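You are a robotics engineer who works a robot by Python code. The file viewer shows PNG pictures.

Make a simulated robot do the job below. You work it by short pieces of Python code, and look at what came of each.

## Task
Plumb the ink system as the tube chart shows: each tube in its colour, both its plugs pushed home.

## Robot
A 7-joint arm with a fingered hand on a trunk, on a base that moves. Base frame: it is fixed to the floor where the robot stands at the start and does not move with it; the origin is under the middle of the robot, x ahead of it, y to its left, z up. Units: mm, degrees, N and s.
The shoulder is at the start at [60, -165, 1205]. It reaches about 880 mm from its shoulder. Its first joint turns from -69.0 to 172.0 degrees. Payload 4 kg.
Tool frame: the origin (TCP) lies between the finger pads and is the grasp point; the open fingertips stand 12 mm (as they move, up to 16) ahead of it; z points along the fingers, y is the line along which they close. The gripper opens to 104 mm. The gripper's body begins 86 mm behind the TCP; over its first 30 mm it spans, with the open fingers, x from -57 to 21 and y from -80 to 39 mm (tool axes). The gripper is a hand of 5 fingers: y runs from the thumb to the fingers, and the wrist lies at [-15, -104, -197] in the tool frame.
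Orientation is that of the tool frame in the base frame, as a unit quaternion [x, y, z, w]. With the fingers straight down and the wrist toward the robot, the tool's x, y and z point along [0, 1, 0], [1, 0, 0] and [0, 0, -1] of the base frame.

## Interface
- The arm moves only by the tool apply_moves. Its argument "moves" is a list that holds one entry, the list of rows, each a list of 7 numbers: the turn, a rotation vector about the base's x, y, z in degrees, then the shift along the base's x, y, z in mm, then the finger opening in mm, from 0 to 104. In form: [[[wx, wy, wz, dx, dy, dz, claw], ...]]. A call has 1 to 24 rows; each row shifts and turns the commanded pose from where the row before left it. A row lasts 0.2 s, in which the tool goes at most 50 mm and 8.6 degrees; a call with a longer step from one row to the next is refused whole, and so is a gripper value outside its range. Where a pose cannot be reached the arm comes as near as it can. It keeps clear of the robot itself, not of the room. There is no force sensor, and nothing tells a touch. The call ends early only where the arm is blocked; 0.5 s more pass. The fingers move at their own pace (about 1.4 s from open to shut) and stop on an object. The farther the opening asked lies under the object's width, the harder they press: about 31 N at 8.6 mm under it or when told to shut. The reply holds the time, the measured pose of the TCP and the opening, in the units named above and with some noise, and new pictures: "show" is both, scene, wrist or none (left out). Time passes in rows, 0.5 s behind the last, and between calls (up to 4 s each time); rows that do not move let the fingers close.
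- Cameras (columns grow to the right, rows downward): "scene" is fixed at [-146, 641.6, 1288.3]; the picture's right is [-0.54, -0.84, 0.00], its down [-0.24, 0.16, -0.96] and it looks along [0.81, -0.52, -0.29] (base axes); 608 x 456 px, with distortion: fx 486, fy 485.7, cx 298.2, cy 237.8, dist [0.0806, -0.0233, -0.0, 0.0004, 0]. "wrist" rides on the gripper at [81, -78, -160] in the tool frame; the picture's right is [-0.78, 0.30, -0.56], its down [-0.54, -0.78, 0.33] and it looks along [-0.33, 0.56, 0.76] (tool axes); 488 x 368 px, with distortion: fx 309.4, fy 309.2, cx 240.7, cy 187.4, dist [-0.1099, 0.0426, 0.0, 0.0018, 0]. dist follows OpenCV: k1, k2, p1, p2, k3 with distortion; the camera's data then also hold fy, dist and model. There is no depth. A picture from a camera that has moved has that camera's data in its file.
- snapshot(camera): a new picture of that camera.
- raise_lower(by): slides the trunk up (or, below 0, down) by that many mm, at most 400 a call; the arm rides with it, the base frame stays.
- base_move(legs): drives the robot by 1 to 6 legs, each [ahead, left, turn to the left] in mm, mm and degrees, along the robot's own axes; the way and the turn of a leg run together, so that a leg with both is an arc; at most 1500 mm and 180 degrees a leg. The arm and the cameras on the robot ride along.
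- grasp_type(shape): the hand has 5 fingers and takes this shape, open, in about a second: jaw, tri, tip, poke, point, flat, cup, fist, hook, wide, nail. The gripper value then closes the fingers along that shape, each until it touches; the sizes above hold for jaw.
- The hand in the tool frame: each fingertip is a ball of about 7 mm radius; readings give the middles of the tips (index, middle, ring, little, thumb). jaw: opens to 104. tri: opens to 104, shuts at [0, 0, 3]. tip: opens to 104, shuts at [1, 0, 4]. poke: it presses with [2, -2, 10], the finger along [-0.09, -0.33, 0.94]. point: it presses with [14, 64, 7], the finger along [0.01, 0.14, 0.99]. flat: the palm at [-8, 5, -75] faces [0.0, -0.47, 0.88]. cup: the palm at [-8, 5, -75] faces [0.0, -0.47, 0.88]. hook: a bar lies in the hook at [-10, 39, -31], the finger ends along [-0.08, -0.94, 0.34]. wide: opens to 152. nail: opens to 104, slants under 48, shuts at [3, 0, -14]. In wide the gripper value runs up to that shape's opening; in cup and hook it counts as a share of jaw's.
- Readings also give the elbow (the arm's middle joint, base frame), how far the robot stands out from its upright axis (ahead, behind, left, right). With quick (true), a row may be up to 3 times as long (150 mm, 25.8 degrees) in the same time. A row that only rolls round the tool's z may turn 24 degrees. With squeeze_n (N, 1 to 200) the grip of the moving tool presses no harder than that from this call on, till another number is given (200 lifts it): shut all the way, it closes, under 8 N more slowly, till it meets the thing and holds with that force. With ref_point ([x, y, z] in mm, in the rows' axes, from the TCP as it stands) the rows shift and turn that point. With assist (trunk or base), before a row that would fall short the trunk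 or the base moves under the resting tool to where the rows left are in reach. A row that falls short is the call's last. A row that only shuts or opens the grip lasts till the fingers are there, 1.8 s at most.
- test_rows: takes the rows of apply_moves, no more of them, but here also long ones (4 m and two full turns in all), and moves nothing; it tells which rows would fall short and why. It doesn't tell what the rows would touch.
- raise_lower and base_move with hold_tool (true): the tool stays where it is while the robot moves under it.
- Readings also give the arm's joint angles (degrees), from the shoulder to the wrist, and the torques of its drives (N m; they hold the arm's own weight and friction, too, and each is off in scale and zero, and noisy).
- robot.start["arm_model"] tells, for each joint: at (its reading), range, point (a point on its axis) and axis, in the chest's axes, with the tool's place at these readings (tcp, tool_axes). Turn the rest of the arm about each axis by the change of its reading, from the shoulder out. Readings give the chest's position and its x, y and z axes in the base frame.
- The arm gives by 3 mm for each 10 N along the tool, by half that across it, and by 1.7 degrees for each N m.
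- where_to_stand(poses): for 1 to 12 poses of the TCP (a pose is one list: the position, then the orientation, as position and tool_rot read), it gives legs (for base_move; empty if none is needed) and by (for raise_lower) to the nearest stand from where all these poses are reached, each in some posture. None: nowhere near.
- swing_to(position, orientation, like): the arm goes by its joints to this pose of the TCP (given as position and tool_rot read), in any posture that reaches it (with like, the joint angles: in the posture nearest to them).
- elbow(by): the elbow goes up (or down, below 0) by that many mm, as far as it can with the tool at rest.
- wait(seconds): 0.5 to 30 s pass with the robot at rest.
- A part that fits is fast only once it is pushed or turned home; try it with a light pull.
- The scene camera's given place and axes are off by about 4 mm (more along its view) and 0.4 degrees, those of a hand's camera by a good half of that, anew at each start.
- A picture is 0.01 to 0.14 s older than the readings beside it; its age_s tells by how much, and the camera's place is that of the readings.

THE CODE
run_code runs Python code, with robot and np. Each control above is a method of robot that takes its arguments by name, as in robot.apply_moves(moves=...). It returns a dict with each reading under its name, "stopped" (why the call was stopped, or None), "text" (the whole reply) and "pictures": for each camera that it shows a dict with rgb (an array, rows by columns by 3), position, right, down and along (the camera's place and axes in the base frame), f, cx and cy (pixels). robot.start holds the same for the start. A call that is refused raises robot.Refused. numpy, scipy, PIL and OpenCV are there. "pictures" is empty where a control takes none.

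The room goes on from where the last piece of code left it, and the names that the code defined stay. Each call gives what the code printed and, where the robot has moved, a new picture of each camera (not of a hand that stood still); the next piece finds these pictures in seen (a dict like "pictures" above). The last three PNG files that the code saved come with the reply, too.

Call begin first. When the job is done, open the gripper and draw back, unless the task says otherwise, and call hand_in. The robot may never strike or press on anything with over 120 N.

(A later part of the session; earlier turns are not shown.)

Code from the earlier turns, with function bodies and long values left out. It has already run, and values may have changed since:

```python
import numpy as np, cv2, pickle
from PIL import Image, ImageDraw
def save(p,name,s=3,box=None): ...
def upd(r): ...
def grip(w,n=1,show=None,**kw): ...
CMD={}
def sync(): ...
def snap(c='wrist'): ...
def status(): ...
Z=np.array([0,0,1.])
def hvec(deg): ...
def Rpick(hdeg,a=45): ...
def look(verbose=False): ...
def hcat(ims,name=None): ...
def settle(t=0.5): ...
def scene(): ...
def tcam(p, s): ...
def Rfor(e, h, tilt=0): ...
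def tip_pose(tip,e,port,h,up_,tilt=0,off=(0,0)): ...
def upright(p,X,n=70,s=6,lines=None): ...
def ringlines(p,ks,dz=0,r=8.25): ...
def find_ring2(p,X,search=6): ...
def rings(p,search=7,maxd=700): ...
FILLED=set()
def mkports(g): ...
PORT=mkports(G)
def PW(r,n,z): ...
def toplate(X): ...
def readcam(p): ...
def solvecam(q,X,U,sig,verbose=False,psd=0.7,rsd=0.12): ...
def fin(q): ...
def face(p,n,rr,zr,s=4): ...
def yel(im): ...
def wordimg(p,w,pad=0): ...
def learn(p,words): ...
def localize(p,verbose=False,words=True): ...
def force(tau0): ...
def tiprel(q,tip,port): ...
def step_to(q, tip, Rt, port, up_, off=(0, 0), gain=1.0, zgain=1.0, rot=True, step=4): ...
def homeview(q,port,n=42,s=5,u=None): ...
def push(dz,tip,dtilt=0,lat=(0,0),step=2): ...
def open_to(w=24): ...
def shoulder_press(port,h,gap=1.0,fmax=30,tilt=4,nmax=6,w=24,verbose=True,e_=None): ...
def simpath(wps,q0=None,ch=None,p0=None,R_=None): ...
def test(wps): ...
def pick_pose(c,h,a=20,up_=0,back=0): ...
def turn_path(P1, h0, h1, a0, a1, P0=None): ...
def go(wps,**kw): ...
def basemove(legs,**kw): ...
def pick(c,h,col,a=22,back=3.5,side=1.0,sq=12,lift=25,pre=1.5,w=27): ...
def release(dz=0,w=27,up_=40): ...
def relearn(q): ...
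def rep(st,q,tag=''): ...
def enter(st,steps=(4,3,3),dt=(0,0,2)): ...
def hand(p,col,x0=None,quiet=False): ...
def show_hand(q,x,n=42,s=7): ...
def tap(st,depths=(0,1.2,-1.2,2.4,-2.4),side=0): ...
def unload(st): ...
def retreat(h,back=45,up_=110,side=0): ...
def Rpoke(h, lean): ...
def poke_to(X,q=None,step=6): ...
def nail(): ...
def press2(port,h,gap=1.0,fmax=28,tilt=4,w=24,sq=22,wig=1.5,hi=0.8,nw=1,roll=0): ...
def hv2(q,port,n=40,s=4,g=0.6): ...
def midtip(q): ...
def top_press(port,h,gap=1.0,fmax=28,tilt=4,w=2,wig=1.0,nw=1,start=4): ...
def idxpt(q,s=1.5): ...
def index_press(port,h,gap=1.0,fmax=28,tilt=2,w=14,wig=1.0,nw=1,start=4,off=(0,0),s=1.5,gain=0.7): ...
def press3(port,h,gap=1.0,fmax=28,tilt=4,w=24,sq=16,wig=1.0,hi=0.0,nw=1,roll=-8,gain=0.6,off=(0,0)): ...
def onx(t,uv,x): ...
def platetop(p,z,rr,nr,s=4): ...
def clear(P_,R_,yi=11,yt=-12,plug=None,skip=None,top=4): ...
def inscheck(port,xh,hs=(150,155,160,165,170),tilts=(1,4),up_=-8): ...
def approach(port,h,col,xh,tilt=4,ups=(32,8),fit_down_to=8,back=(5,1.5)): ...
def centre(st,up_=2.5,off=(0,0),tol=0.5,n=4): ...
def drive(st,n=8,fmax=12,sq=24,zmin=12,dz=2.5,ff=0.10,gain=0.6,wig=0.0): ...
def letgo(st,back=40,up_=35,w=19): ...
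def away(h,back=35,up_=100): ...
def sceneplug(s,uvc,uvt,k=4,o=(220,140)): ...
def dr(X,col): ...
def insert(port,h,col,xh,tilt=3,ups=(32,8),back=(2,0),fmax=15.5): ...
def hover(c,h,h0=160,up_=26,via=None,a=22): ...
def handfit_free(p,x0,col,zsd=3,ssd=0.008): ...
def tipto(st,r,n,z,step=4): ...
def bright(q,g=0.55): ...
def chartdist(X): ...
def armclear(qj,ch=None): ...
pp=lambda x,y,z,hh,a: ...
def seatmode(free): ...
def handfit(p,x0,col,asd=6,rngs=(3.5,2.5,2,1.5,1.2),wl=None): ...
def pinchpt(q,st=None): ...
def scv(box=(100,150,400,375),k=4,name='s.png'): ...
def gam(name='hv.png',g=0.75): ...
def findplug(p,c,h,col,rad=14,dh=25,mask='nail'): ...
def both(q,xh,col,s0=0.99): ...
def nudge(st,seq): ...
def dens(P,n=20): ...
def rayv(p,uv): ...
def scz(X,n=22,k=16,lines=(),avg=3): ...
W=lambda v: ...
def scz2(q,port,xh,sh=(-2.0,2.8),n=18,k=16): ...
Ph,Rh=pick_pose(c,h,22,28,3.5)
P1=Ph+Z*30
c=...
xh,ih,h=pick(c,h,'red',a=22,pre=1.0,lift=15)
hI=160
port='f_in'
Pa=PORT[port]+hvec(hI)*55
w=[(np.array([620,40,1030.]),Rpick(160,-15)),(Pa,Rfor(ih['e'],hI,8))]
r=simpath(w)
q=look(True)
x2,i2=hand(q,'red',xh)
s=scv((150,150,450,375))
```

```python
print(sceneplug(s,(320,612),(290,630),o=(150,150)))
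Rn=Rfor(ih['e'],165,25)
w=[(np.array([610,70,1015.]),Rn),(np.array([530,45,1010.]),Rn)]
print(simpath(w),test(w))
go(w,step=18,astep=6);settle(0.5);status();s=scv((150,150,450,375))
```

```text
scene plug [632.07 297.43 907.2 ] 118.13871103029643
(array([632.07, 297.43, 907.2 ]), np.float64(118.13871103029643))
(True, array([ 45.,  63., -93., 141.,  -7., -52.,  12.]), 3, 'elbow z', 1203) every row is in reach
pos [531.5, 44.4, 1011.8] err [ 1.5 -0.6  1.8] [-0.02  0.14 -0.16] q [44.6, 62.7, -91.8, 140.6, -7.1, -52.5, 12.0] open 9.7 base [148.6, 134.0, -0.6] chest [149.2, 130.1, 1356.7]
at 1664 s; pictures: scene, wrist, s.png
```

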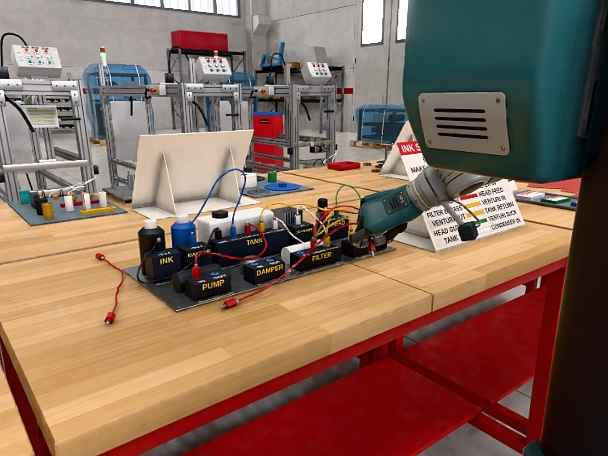

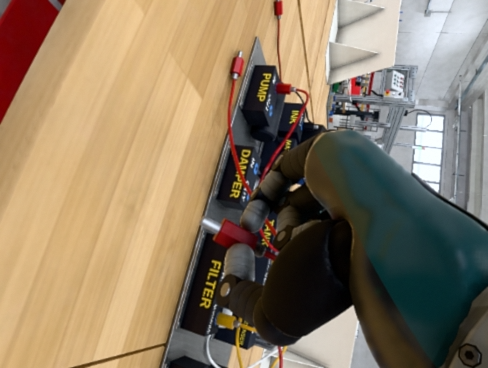

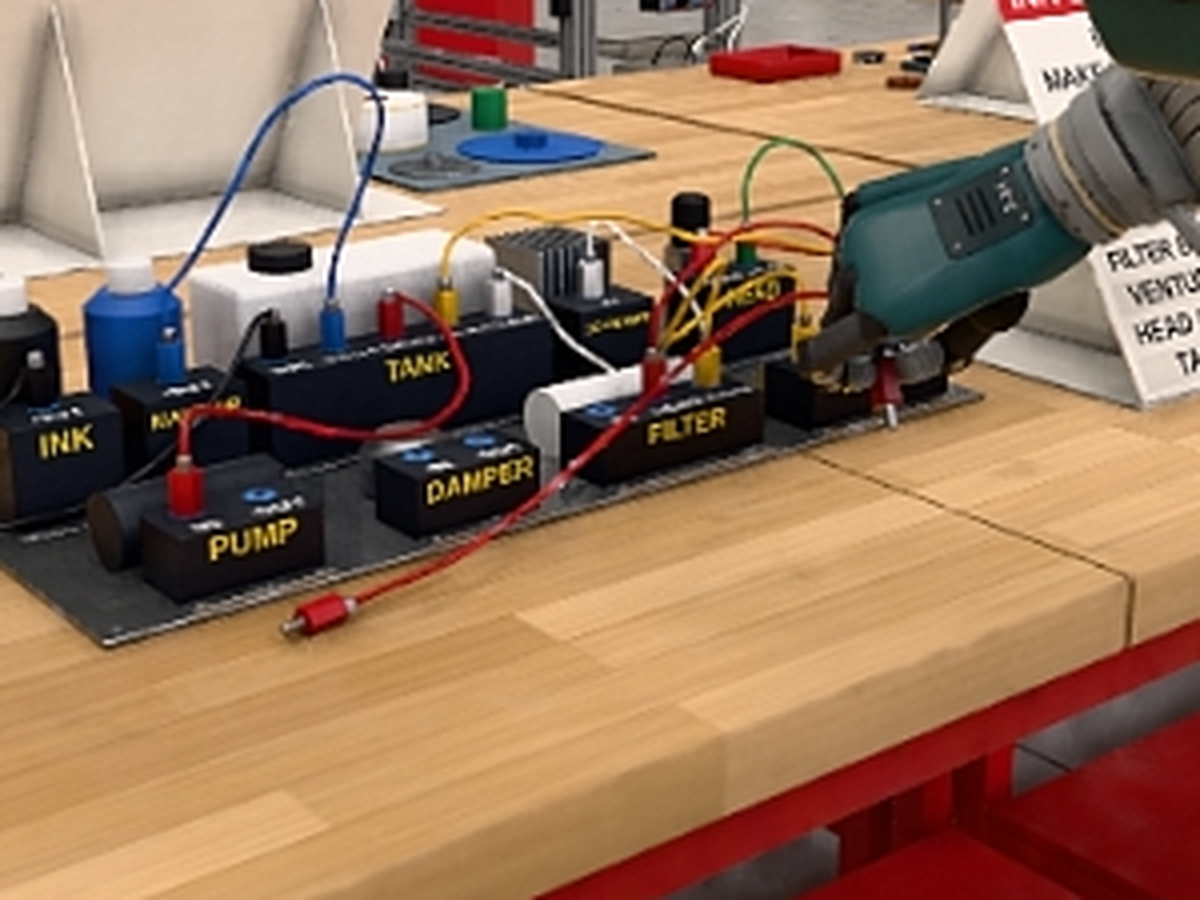

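```python
w=[(np.array([570,110,1080.]),Rpick(160,0)),(np.array([580,210,1230.]),Rpick(160,45)),(np.array([545,285,1325.]),Rpick(160,55))]
print(simpath(w),test(w));go(w,step=18,astep=6);settle(2.5)
ims=[]
def sgrab(box=(150,150,450,375)):
    s=snap('scene');ims.append(Image.fromarray(s['rgb']).crop(box).resize((600,450),Image.LANCZOS));return s
sgrab()
w=[(np.array([552,275,1285.]),Rpick(160,55)),(np.array([595,215,1240.]),Rpick(160,50)),(np.array([640,150,1170.]),Rpick(160,35))]
print(simpath(w));go(w,step=12,astep=5);settle(0.7);s=sgrab()
w=[(np.array([670,110,1090.]),Rpick(160,0)),(Pa,Rfor(ih['e'],hI,8))]
print(simpath(w));go(w,step=12,astep=5);settle(0.7);s=sgrab();hcat(ims,'s.png');status()
q=look(True);x2,i2=hand(q,'red',xh);i2['ims'][0].save('f.png')
```

```text
(True, array([ 84.,  21., -70.,  90., 133., -67.,  13.]), 4, 'elbow z', 1241) every row is in reach
(True, array([ 75.,  34., -73.,  84., 120., -74., -15.]), 32, 'elbow z', 1286)
(True, array([ 51.,  44., -90., 117., -15., -55.,  12.]), 25, 'elbow z', 1194)
pos [692.1, 85.9, 1014.3] err [ 2.85  1.85 -0.7 ] [-0.02 -0.19 -0.2 ] q [50.9, 43.0, -88.9, 116.8, -15.0, -55.3, 11.4] open 10.1 base [148.6, 134.0, -0.6] chest [151.2, 130.5, 1356.9]
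rings ['d_in', 'd_out', 'f_in'] words {'INK': 2, 'TANK': 3, 'DAMPER': 4, 'FILTER': 4, 'MAKEUP': 2} corr [-1.07  0.08  0.49  0.07 -0.12  0.09] res 0.16 sd [0.16 0.09 0.08]
 hand: c [ 6.61 -1.08 -9.65] ang [13.7   2.16  5.93] s 0.981 tip [28.17 -0.24 -4.39] near [ -1.21 -10.45] ymid -0.8 n 84 med 0.08 cost 19
at 1684 s; pictures: scene, wrist, s.png, f.png
```

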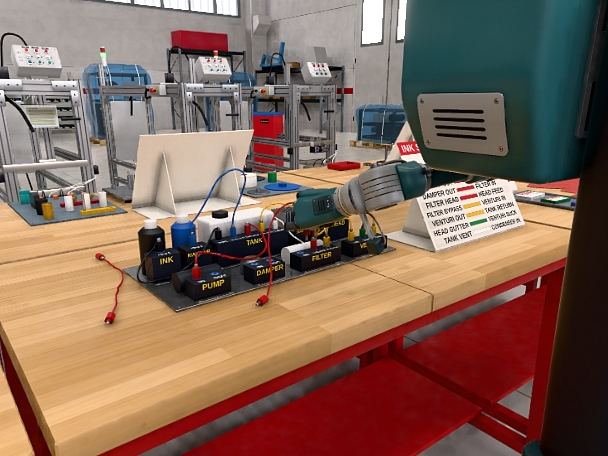

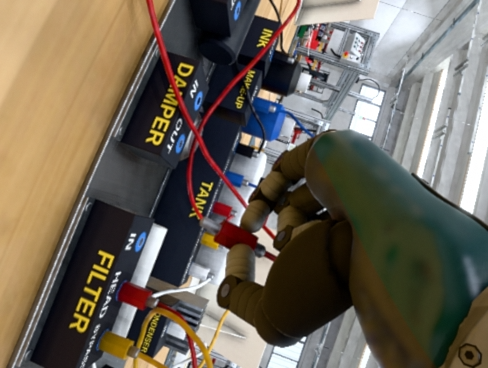

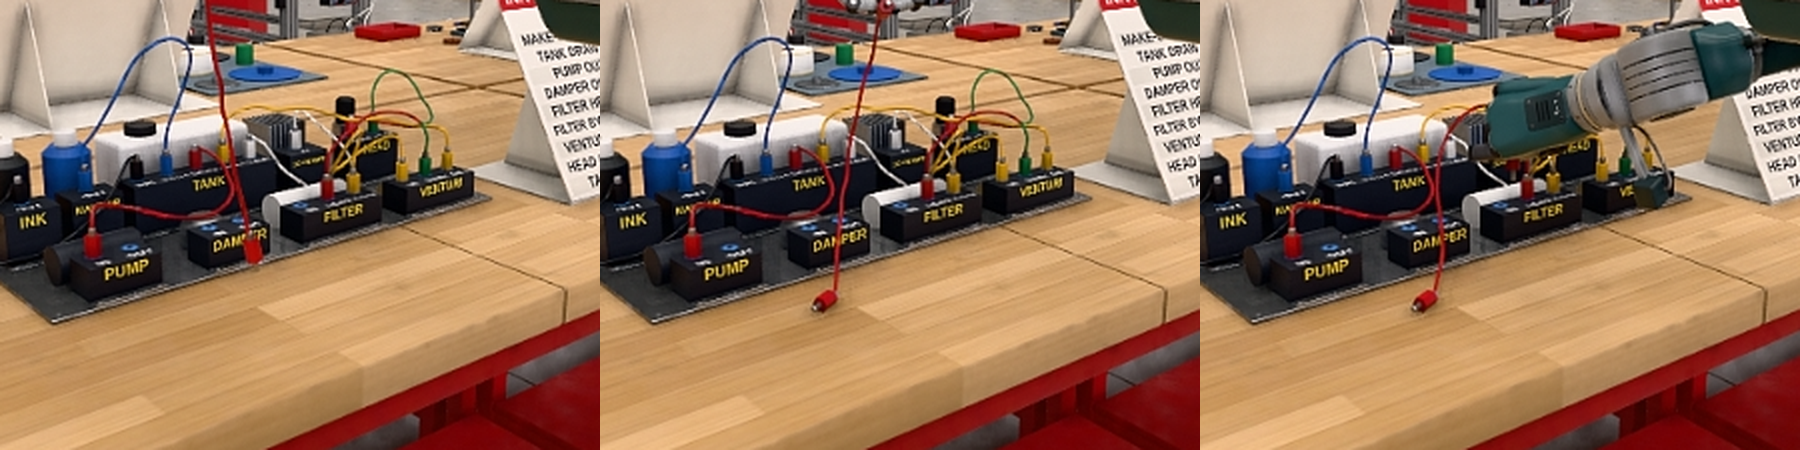

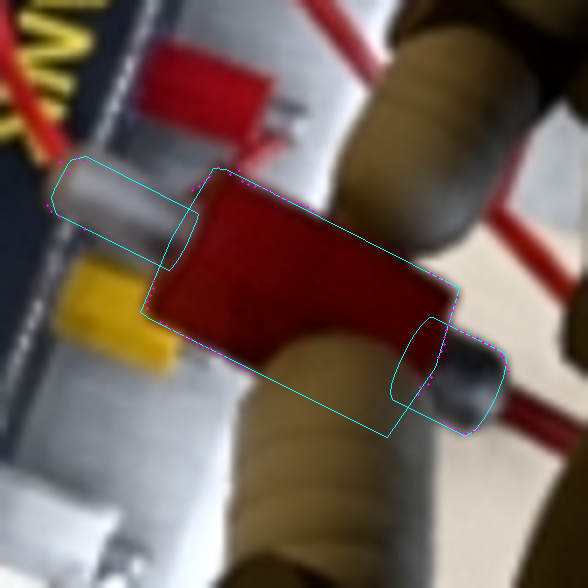

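```python
xh,ih=x2,i2;hI=162
st=approach(port,hI,'red',xh,tilt=5,ups=(30,8),back=(4,1));q=st['q']
hcat([scz2(q,port,st['xh']),hv2(q,port,36,8)],'f.png');s=scv((150,150,450,375))
```

```text
hand: c [ 7.23 -0.57 -9.75] ang [10.32  1.69 -1.96] s 0.995 tip [29.39  0.1  -5.72] near [ -0.69 -10.47] ymid -0.2 n 77 med 0.11 cost 15
 up 30 tip [ 2.93 -6.1  29.31] lean r,n [2.9 7.9] nr 3 nw 11 corr [-0.3  -0.29 -0.92] cam [ 270.61 -183.64  973.86]
 hand: c [ 6.82 -0.87 -9.88] ang [ 9.19 -0.1   0.53] s 0.962 tip [28.32 -0.91 -6.4 ] near [ -0.86 -10.45] ymid -0.2 n 87 med 0.07 cost 15
 up 8 tip [-0.78 -0.1  10.25] lean r,n [0.6 6.3] nr 0 nw 12 corr [-0.06 -0.71  0.93] cam [ 267.28 -176.76  943.33]
 clear [(6.5, 'itip', 'fcyl'), (6.8, 'cam', 'table'), (9.3, 'tIP', 'f_head'), (9.7, 'iDIP', 'fcyl')]
at 1689 s; pictures: scene, wrist, app.png, f.png, s.png
```

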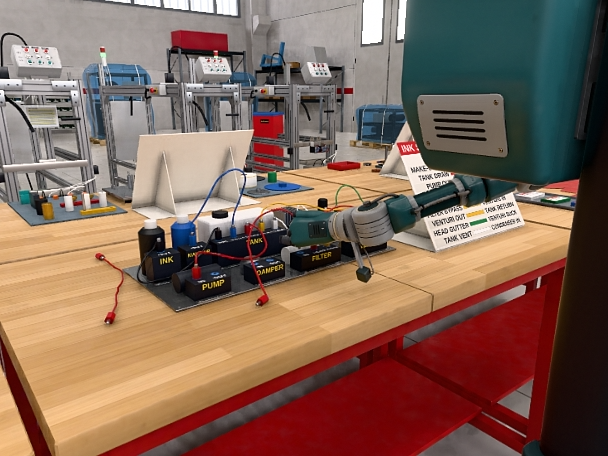

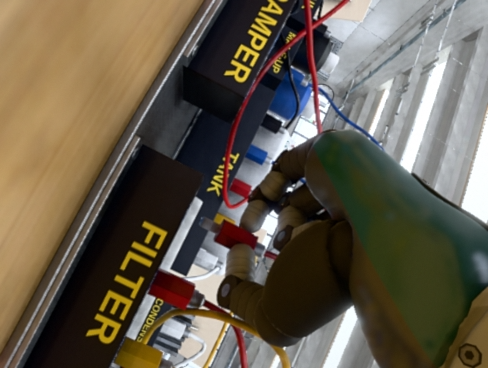

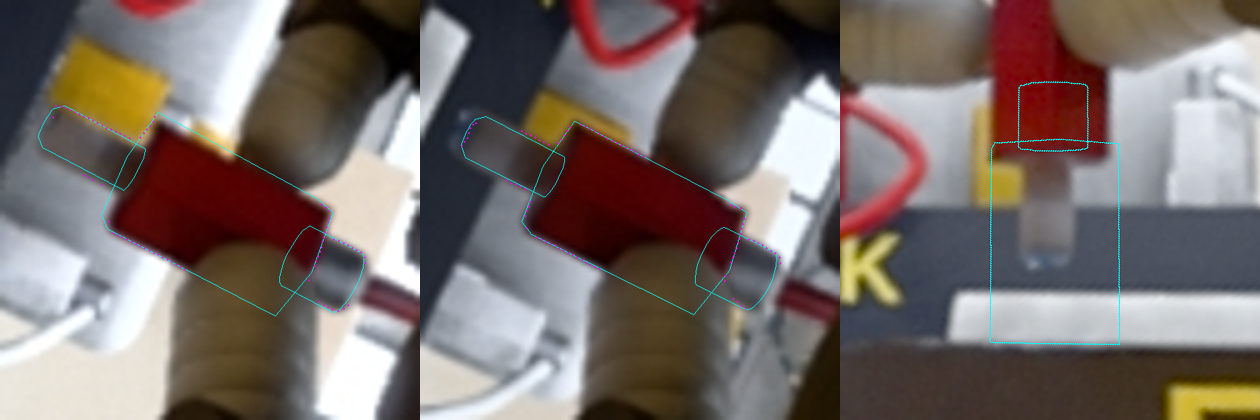

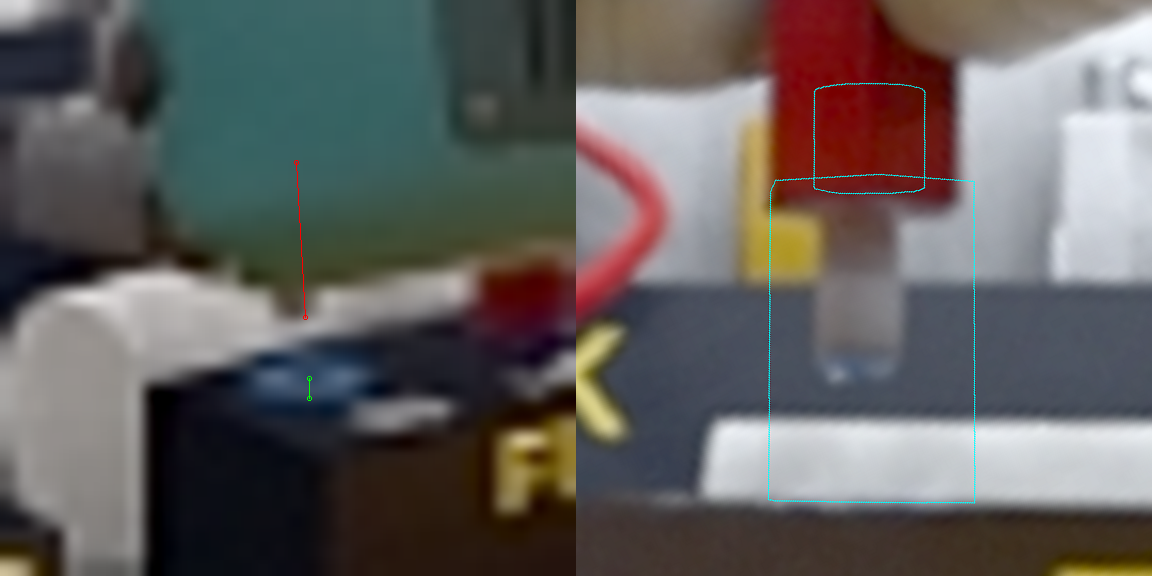

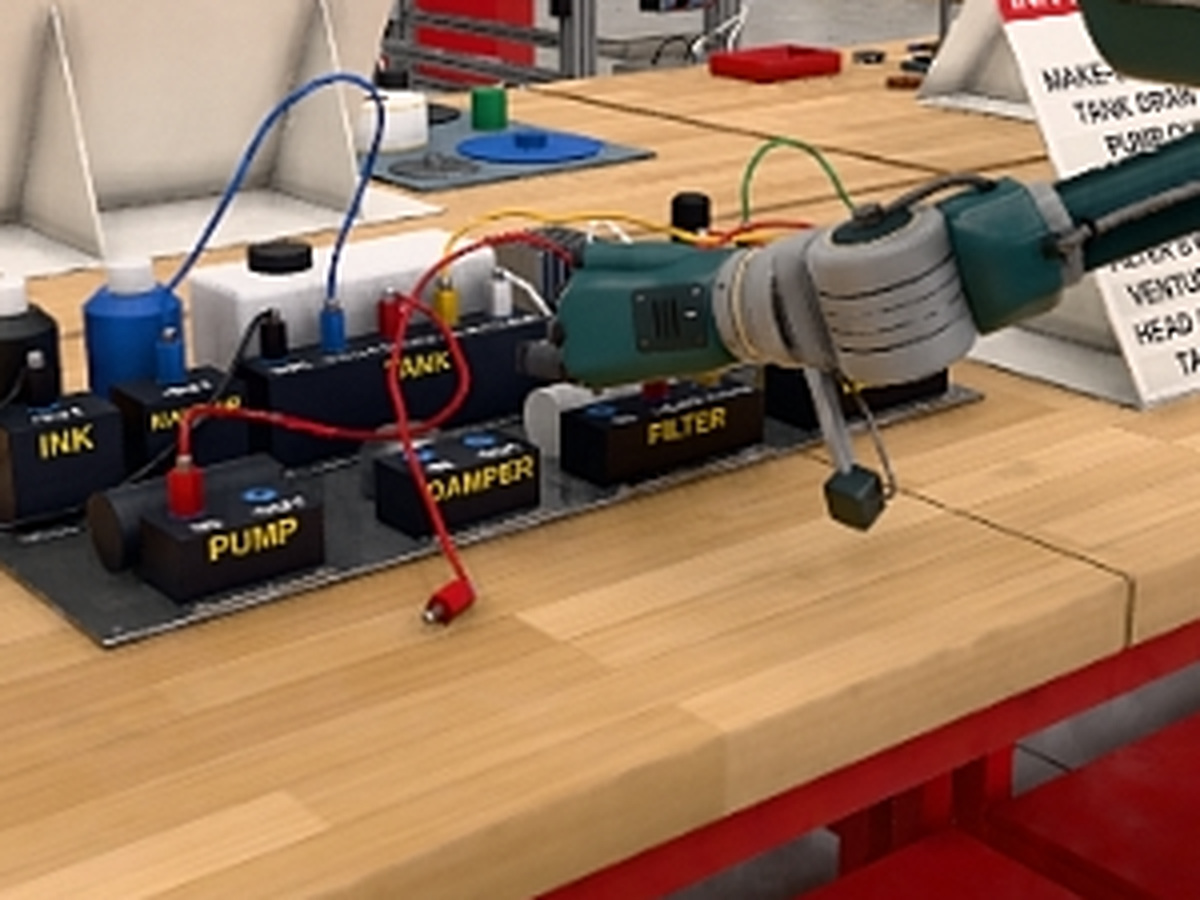

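```python
xh=np.array([7.0,-0.7,-9.7,12.3,1.0,3,1.0])
st=approach(port,hI,'red',xh,tilt=7.5,ups=(6,),back=(0,),fit_down_to=99);q=st['q']
hcat([scz2(q,port,xh),hv2(q,port,36,8),show_hand(q,xh,36,8)],'f.png')
ok=tap(st,depths=(0,1.3,-1.3));print(ok)
```

```text
up 6 tip [ 0.16 -0.27  4.99] lean r,n [2.9 6.9] nr 0 nw 11 corr [ 0.08  0.16 -1.1 ] cam [ 267.29 -178.42  951.26]
 clear [(7.4, 'itip', 'fcyl'), (8.4, 'tIP', 'f_head'), (8.4, 'tmid', 'f_head'), (10.6, 'iDIP', 'fcyl')]
  centre tip [-0.4  -0.31  2.54] F [-0. -0. -0.] nw 11 nr 0 cam z 948.8 dist 23.4
  centre tip [ 1.01 -0.73  2.83] F [-0. -0. -0.] nw 11 nr 0 cam z 949.2 dist 23.4
  centre tip [0.55 0.01 2.17] F [-0. -0. -0.] nw 11 nr 0 cam z 948.5 dist 23.4
  centre tip [-0.31 -0.11  1.45] F [-0. -0. -0.] nw 12 nr 0 cam z 947.7 dist 23.4
  tap 0.0 tip [-0.77  0.97 -0.72] F [-0.8  -0.09  4.84] nw 13 nr 0 cam z 945.3 dist 22.9
  centre tip [0.44 0.82 1.48] F [-0. -0. -0.] nw 11 nr 0 cam z 947.7 dist 24.2
  centre tip [0.15 1.59 1.87] F [-0. -0. -0.] nw 11 nr 0 cam z 948.0 dist 24.2
  tap 1.3 tip [-0.55  2.1  -1.08] F [-0.8   0.6   4.23] nw 11 nr 0 cam z 944.9 dist 24.7
  centre tip [0.05 0.35 2.02] F [-0. -0. -0.] nw 11 nr 0 cam z 948.4 dist 24.7
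  centre tip [ 0.21 -1.79  2.34] F [-0. -0. -0.] nw 11 nr 0 cam z 948.6 dist 24.7
  centre tip [-0.81 -1.83  1.69] F [-0. -0. -0.] nw 12 nr 0 cam z 947.9 dist 24.7
  centre tip [-0.25 -1.62  2.06] F [-0. -0. -0.] nw 11 nr 0 cam z 948.3 dist 24.7
  tap -1.3 tip [ 0.06 -0.6  -2.79] F [ 1.16 -1.25  0.93] nw 11 nr 0 cam z 943.5 dist 24.7
True
at 1706 s; pictures: scene, wrist, app.png, f.png, ent.png
```

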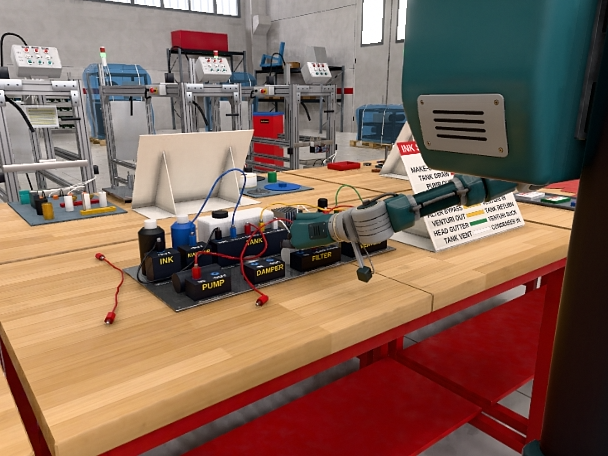

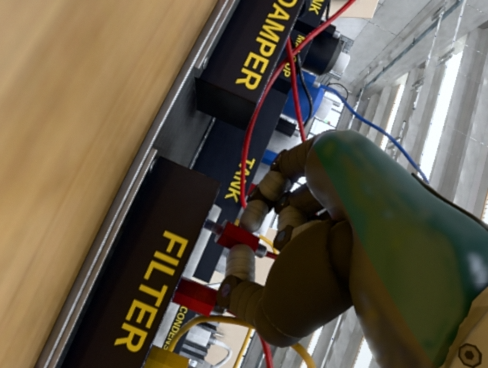

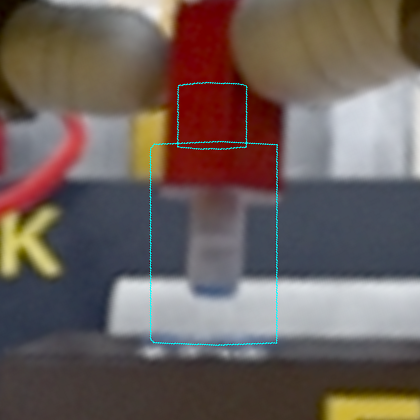

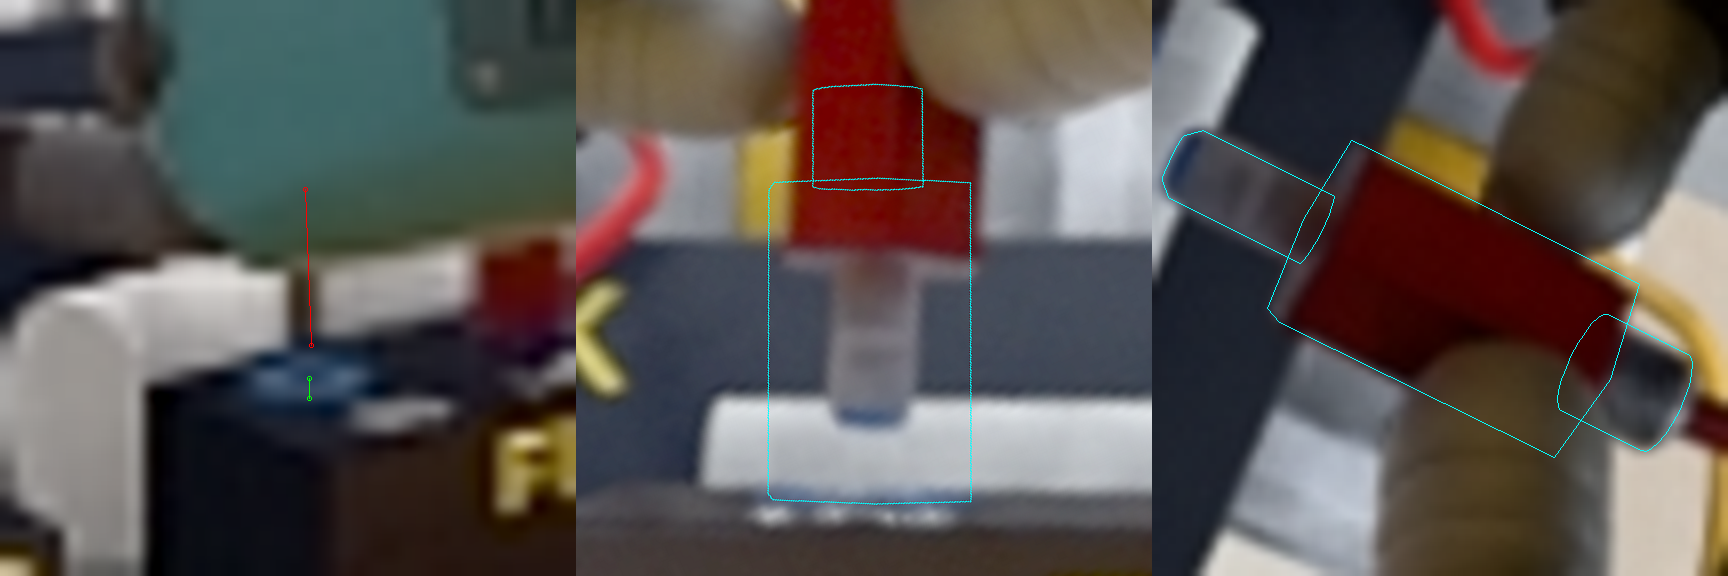

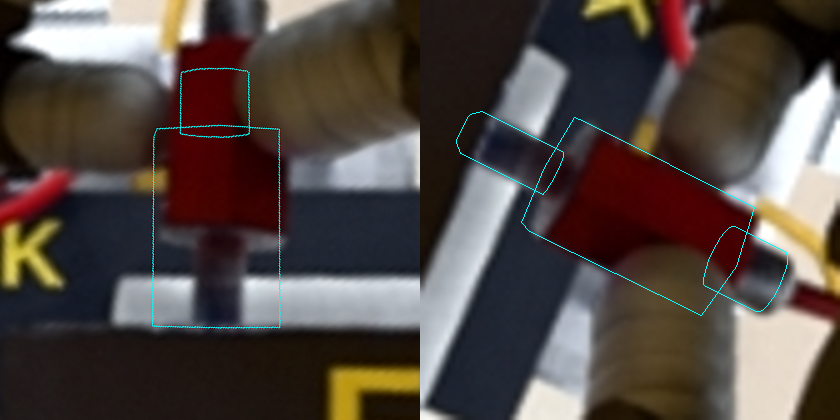

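```python
F=drive(st,n=4,fmax=8,zmin=8)
```

```text
start pinch [ 1.36  1.84 23.32] F [-0.95 -1.96  0.79] nw 12 cam z 943.4 dist 24.9
   upright pinch [ 1.1   1.83 23.1 ] F [ 1.75 -1.83  2.34] nw 12 cam z 942.9 dist 23.5
   upright pinch [ 0.78  0.87 23.16] F [ 4.96 -1.79  0.97] nw 14 cam z 942.7 dist 23.5
   push pinch [ 0.67  0.46 22.35] F [ 3.67 -2.43  4.21] nw 13 cam z 941.4 dist 23.5
   push pinch [-0.1   0.24 19.96] F [ 3.83 -3.14  4.91] nw 13 cam z 939.1 dist 23.0
   push pinch [-0.28  0.2  19.01] F [ 6.53 -1.96  5.03] nw 13 cam z 938.3 dist 23.3
   push pinch [-0.37 -0.04 17.82] F [ 2.57 -2.69  8.15] nw 13 cam z 936.9 dist 23.3
at 1712 s; pictures: scene, wrist, drv.png
```

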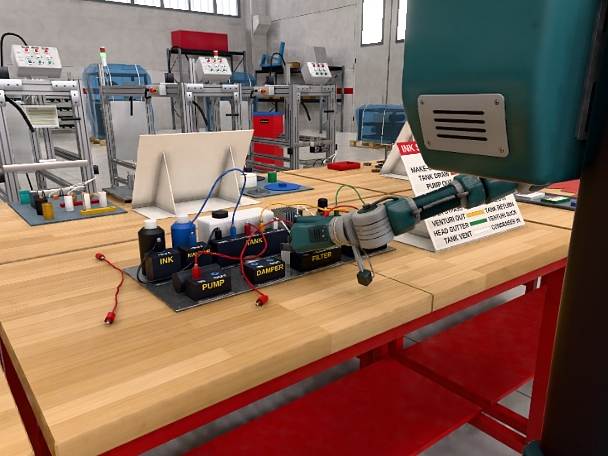

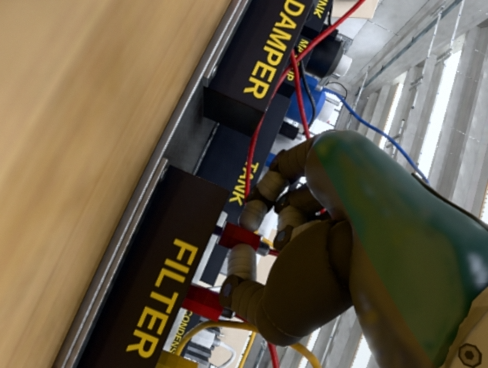

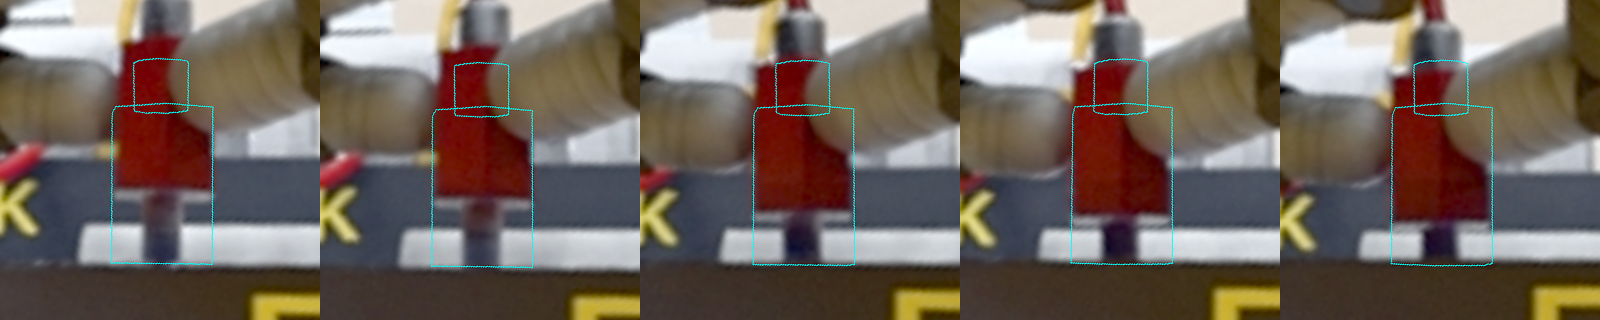

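```python
F=drive(st,n=9,fmax=15.5,zmin=8)
```

```text
start pinch [-0.37 -0.04 17.82] F [ 2.57 -2.69  8.15] nw 13 cam z 936.9 dist 23.3
   push pinch [-0.38 -0.11 16.88] F [ 2.35 -2.53  9.64] nw 12 cam z 935.9 dist 23.3
   push pinch [ 0.03 -0.25 13.12] F [ 3.73 -1.82  8.11] nw 12 cam z 932.3 dist 23.3
   push pinch [-0.02 -0.27 12.46] F [ 2.41 -3.24 11.66] nw 13 cam z 931.4 dist 23.3
   push pinch [ 0.11 -0.54 11.5 ] F [ 2.93 -2.66 15.37] nw 10 cam z 929.7 dist 23.4
   push pinch [-0.19 -0.87  9.25] F [ 1.11 -3.6  15.13] nw 9 cam z 927.7 dist 23.0
   push pinch [-0.04 -1.06  7.95] F [ 1.85 -2.6  16.72] nw 9 cam z 926.1 dist 24.1
at 1716 s; pictures: scene, wrist, drv.png
```

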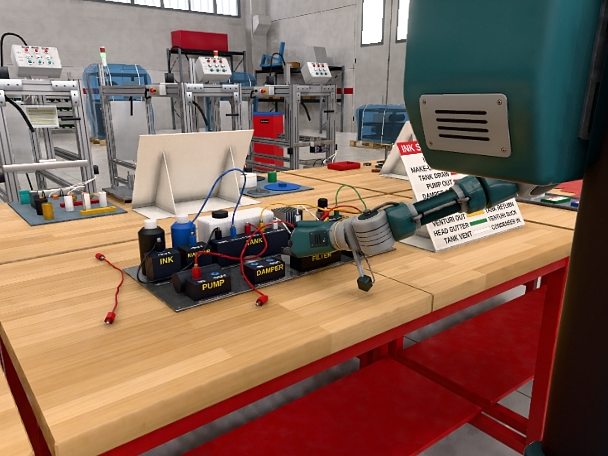

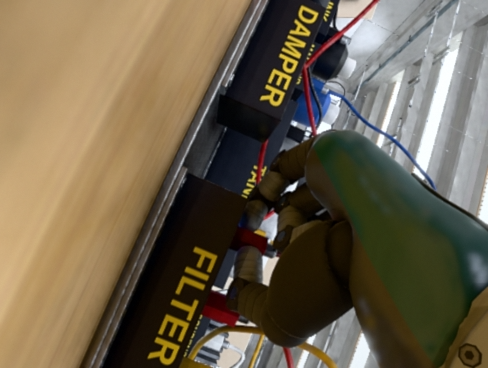

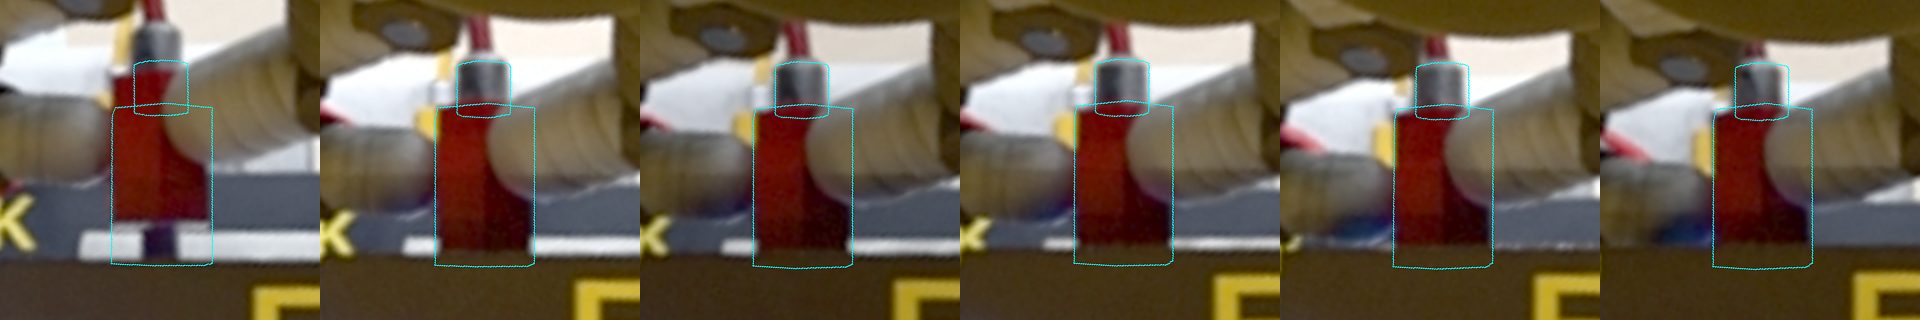

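```python
q=letgo(st,36,35,w=19);FILLED.add('f_in')
away(162,45,90);upd(robot.elbow(by=80));sync();status()
s=scv((150,150,450,375))
```

```text
pos [657.8, 93.3, 1076.6] err [0. 0. 0.] [0. 0. 0.] q [72.4, 42.1, -113.7, 127.6, -22.6, -69.1, 25.2] open 27.0 base [148.6, 134.0, -0.6] chest [151.0, 131.4, 1359.4]
at 1725 s; pictures: scene, wrist, hv.png, s.png
```

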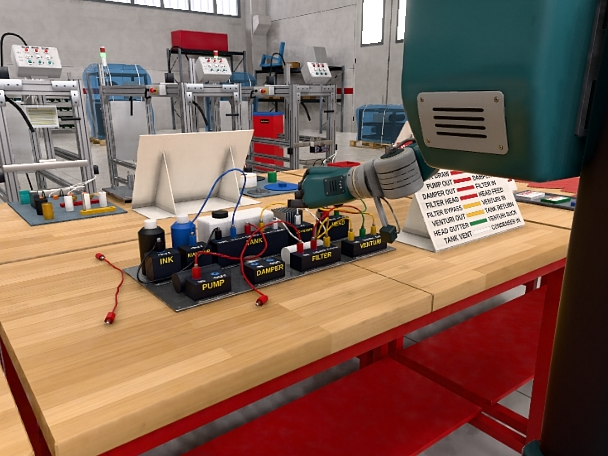

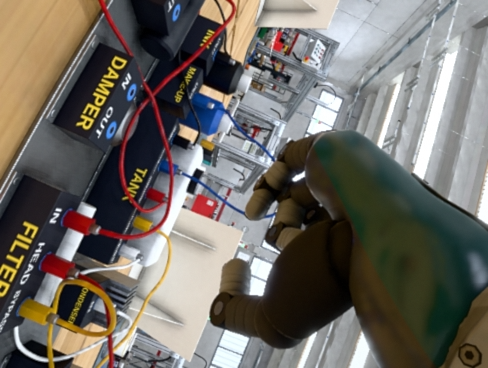

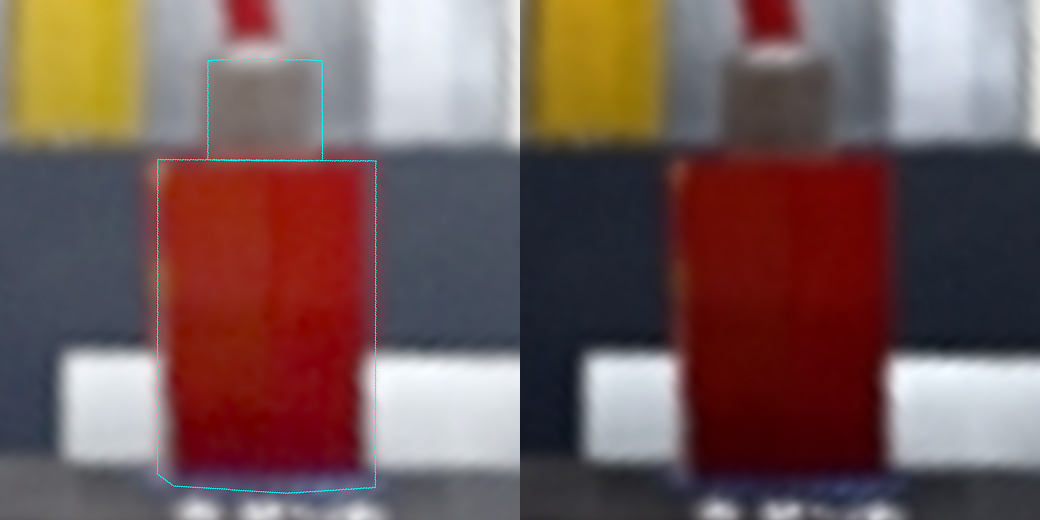

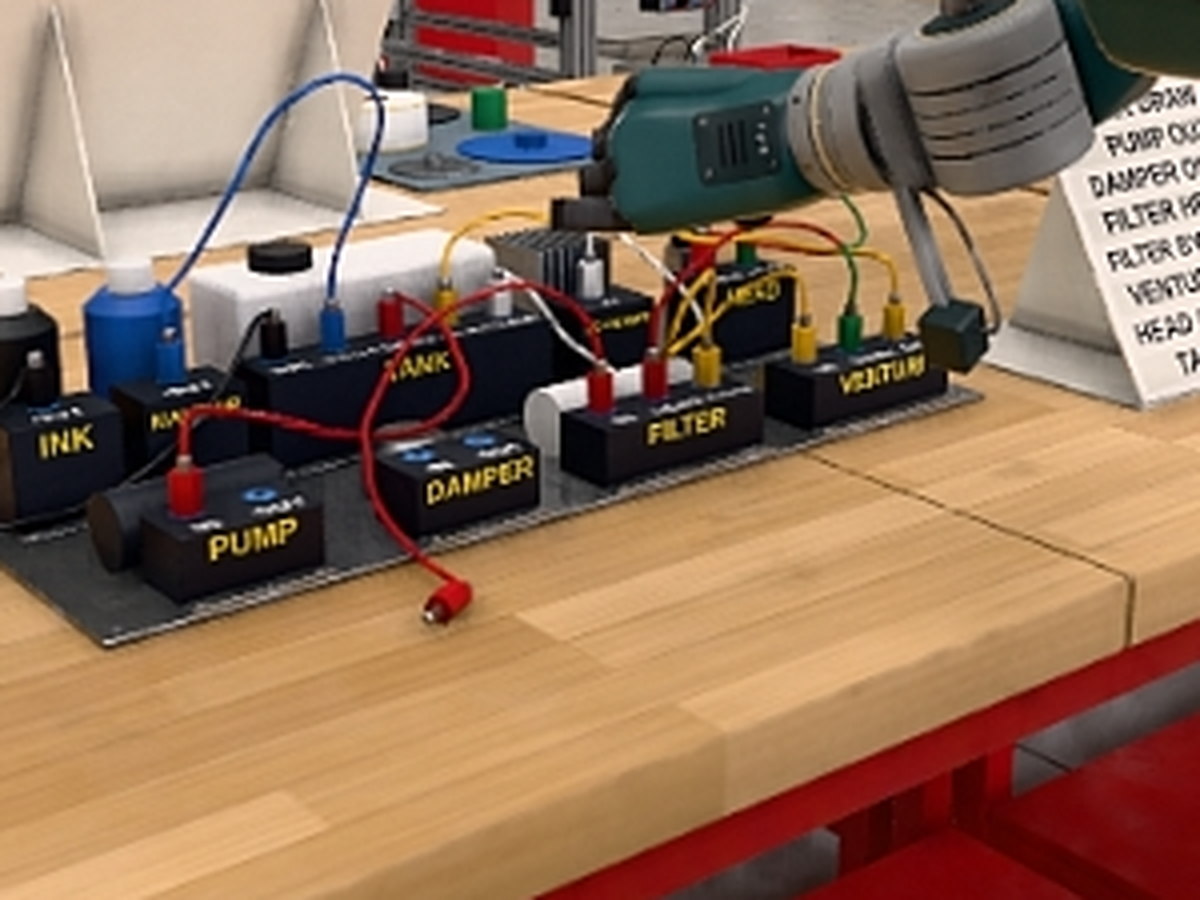

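```python
c,h=sceneplug(s,(450,598),(428,617),o=(150,150));c=c+[7,-6,0]
basemove([[0,70,0]])
q=hover(c,h,162,via=[630,190,1085]);c,h,info=findplug(q,c,h,'red',rad=18,dh=30);info['im'].save('f.png');s=scv((150,150,450,375))
```

```text
scene plug [613.1  238.55 907.2 ] 125.42265014602744
pos [658.6, 163.7, 1075.0] err [0. 0. 0.] [0. 0. 0.] q [72.3, 42.1, -113.6, 127.6, -22.5, -69.1, 25.1] open 27.2 base [145.1, 205.9, -0.2] chest [151.7, 199.3, 1357.6]
(True, array([  76.,   35., -118.,   98.,   46.,  -16.,   65.]), 10, 'elbow z', 1278)
rings ['p_out'] words {'PUMP': 3, 'MAKEUP': 2, 'INK': 2} corr [ 0.11 -0.32 -0.43 -0.05  0.04  0.03] res 0.06 sd [0.22 0.18 0.33]
pos [623.8, 234.5, 916.7] err [ 3.5   2.58 -1.91] [-0.18  0.01  0.06] q [76.3, 34.2, -118.2, 97.8, 47.0, -16.9, 64.2] open 27.2 base [145.1, 206.0, -0.2] chest [151.2, 198.6, 1353.2]
 plug [620.82 232.19 905.52 122.66  -0.01   2.49] -> [620.82 232.19] coarse [619.71 232.02] 119 score 0.51 n 117 med 0.10 rings 1
at 1733 s; pictures: scene, wrist, w.png, f.png, s.png
```

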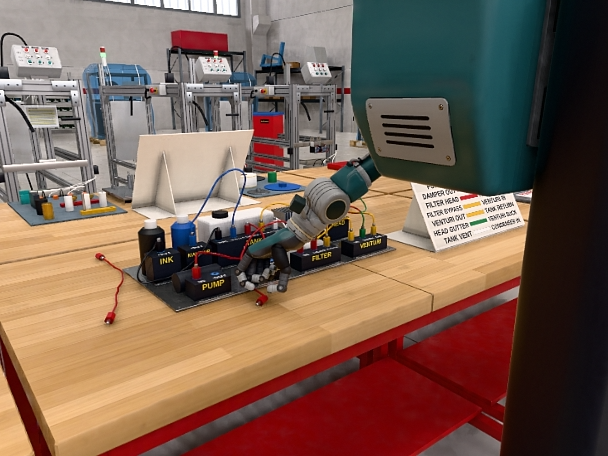

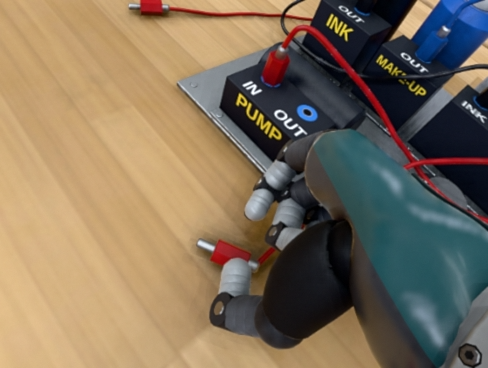

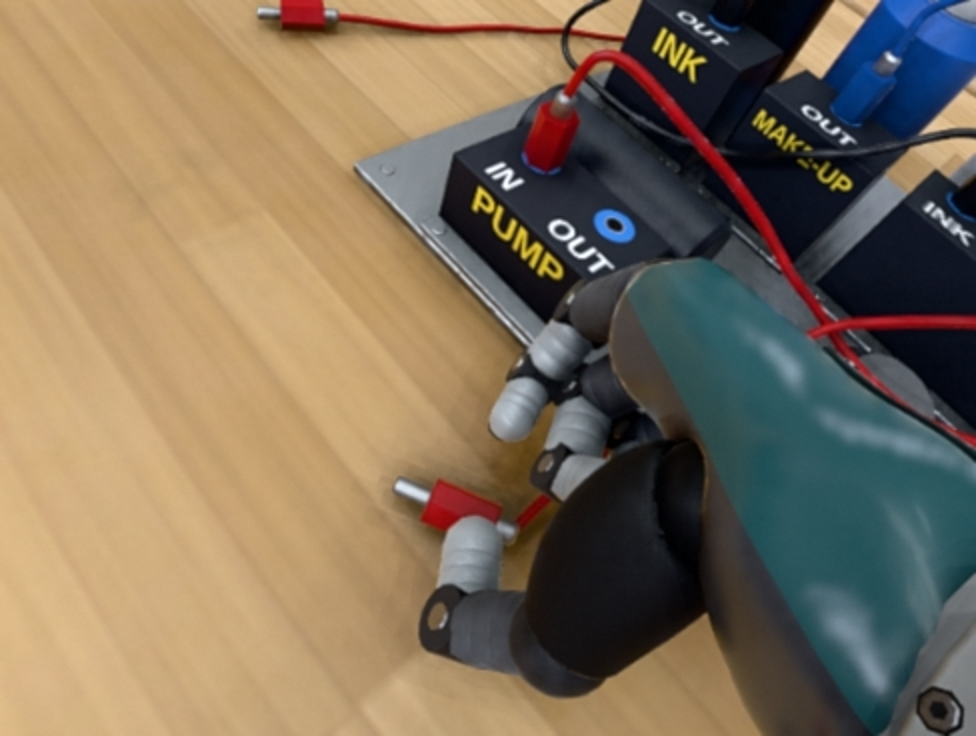

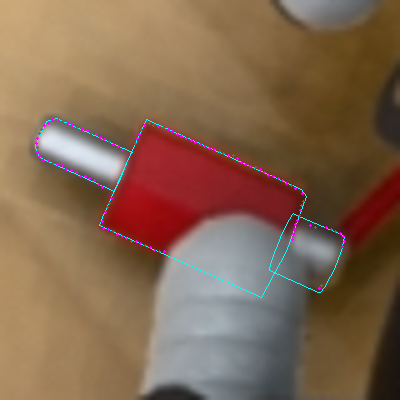

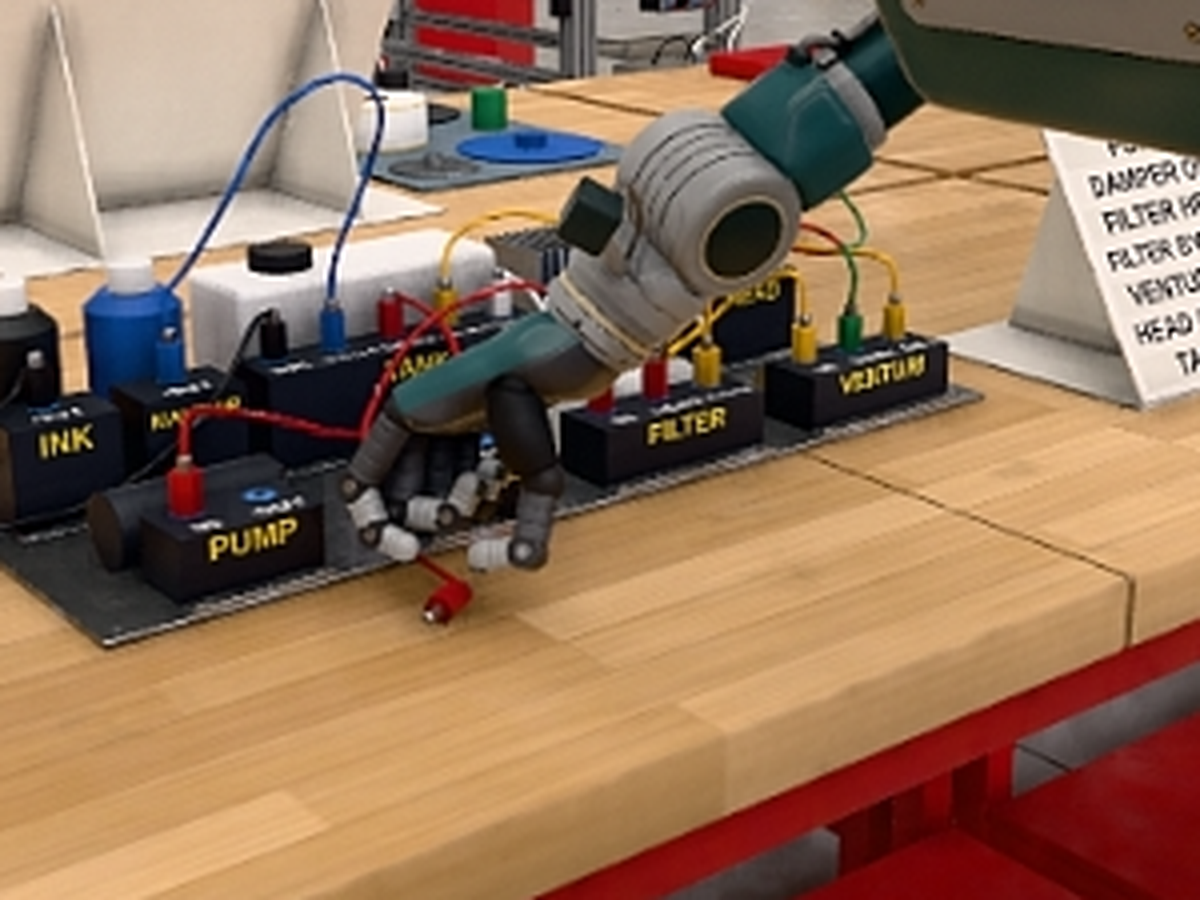

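```python
xh,ih,h=pick(c,h,'red',a=21,pre=1.0)
o=both(look(),xh,'red');status()
```

```text
plug [620.69 232.12 905.85 122.84  -0.02   3.38] -> [620.69 232.12] coarse [619.5  231.47] 122 score 0.51 n 119 med 0.11 rings 1
 plug [621.03 232.27 905.42 122.97  -0.04   1.4 ] -> [621.03 232.27] coarse [620.29 231.62] 123 score 0.69 n 144 med 0.10 rings 1
 down: e [ 0.8   0.68 -0.65] F [-0.32 -1.43  3.31]
 shut: open 13.3 idx [  2.7  12.7 -14.8] thb [  2.9 -13.5 -16.2] dist 26.2
 lifted: open 11.2 idx [  4.3  13.1 -14.4] thb [  3.  -13.  -15.3] dist 26.1
 hand: c [ 6.23 -0.14 -9.67] ang [19.09 -0.78  2.29] s 0.993 tip [27.48 -0.44 -2.31] near [ -0.09 -10.68] ymid 0.0 n 121 med 0.11 cost 18
 hand: c [ 6.29 -0.19 -9.67] ang [18.44 -0.92  4.08] s 0.995 tip [27.66 -0.55 -2.54] near [ -0.13 -10.66] ymid 0.0 n 108 med 0.07 cost 15
 hand: c [ 6.45 -0.35 -9.99] ang [18.31 -0.99  4.04] s 0.992 tip [27.78 -0.74 -2.93] near [ -0.29 -11.03] ymid 0.0 n 108 med 0.07 cost 15
pos [621.0, 230.1, 919.2] err [ 1.23 -1.41  1.77] [0.03 0.12 0.32] q [72.3, 36.8, -112.7, 100.4, 41.8, -22.0, 66.5] open 11.2 base [145.1, 206.0, -0.2] chest [151.1, 198.5, 1353.2]
at 1738 s; pictures: scene, wrist, pick.png
```

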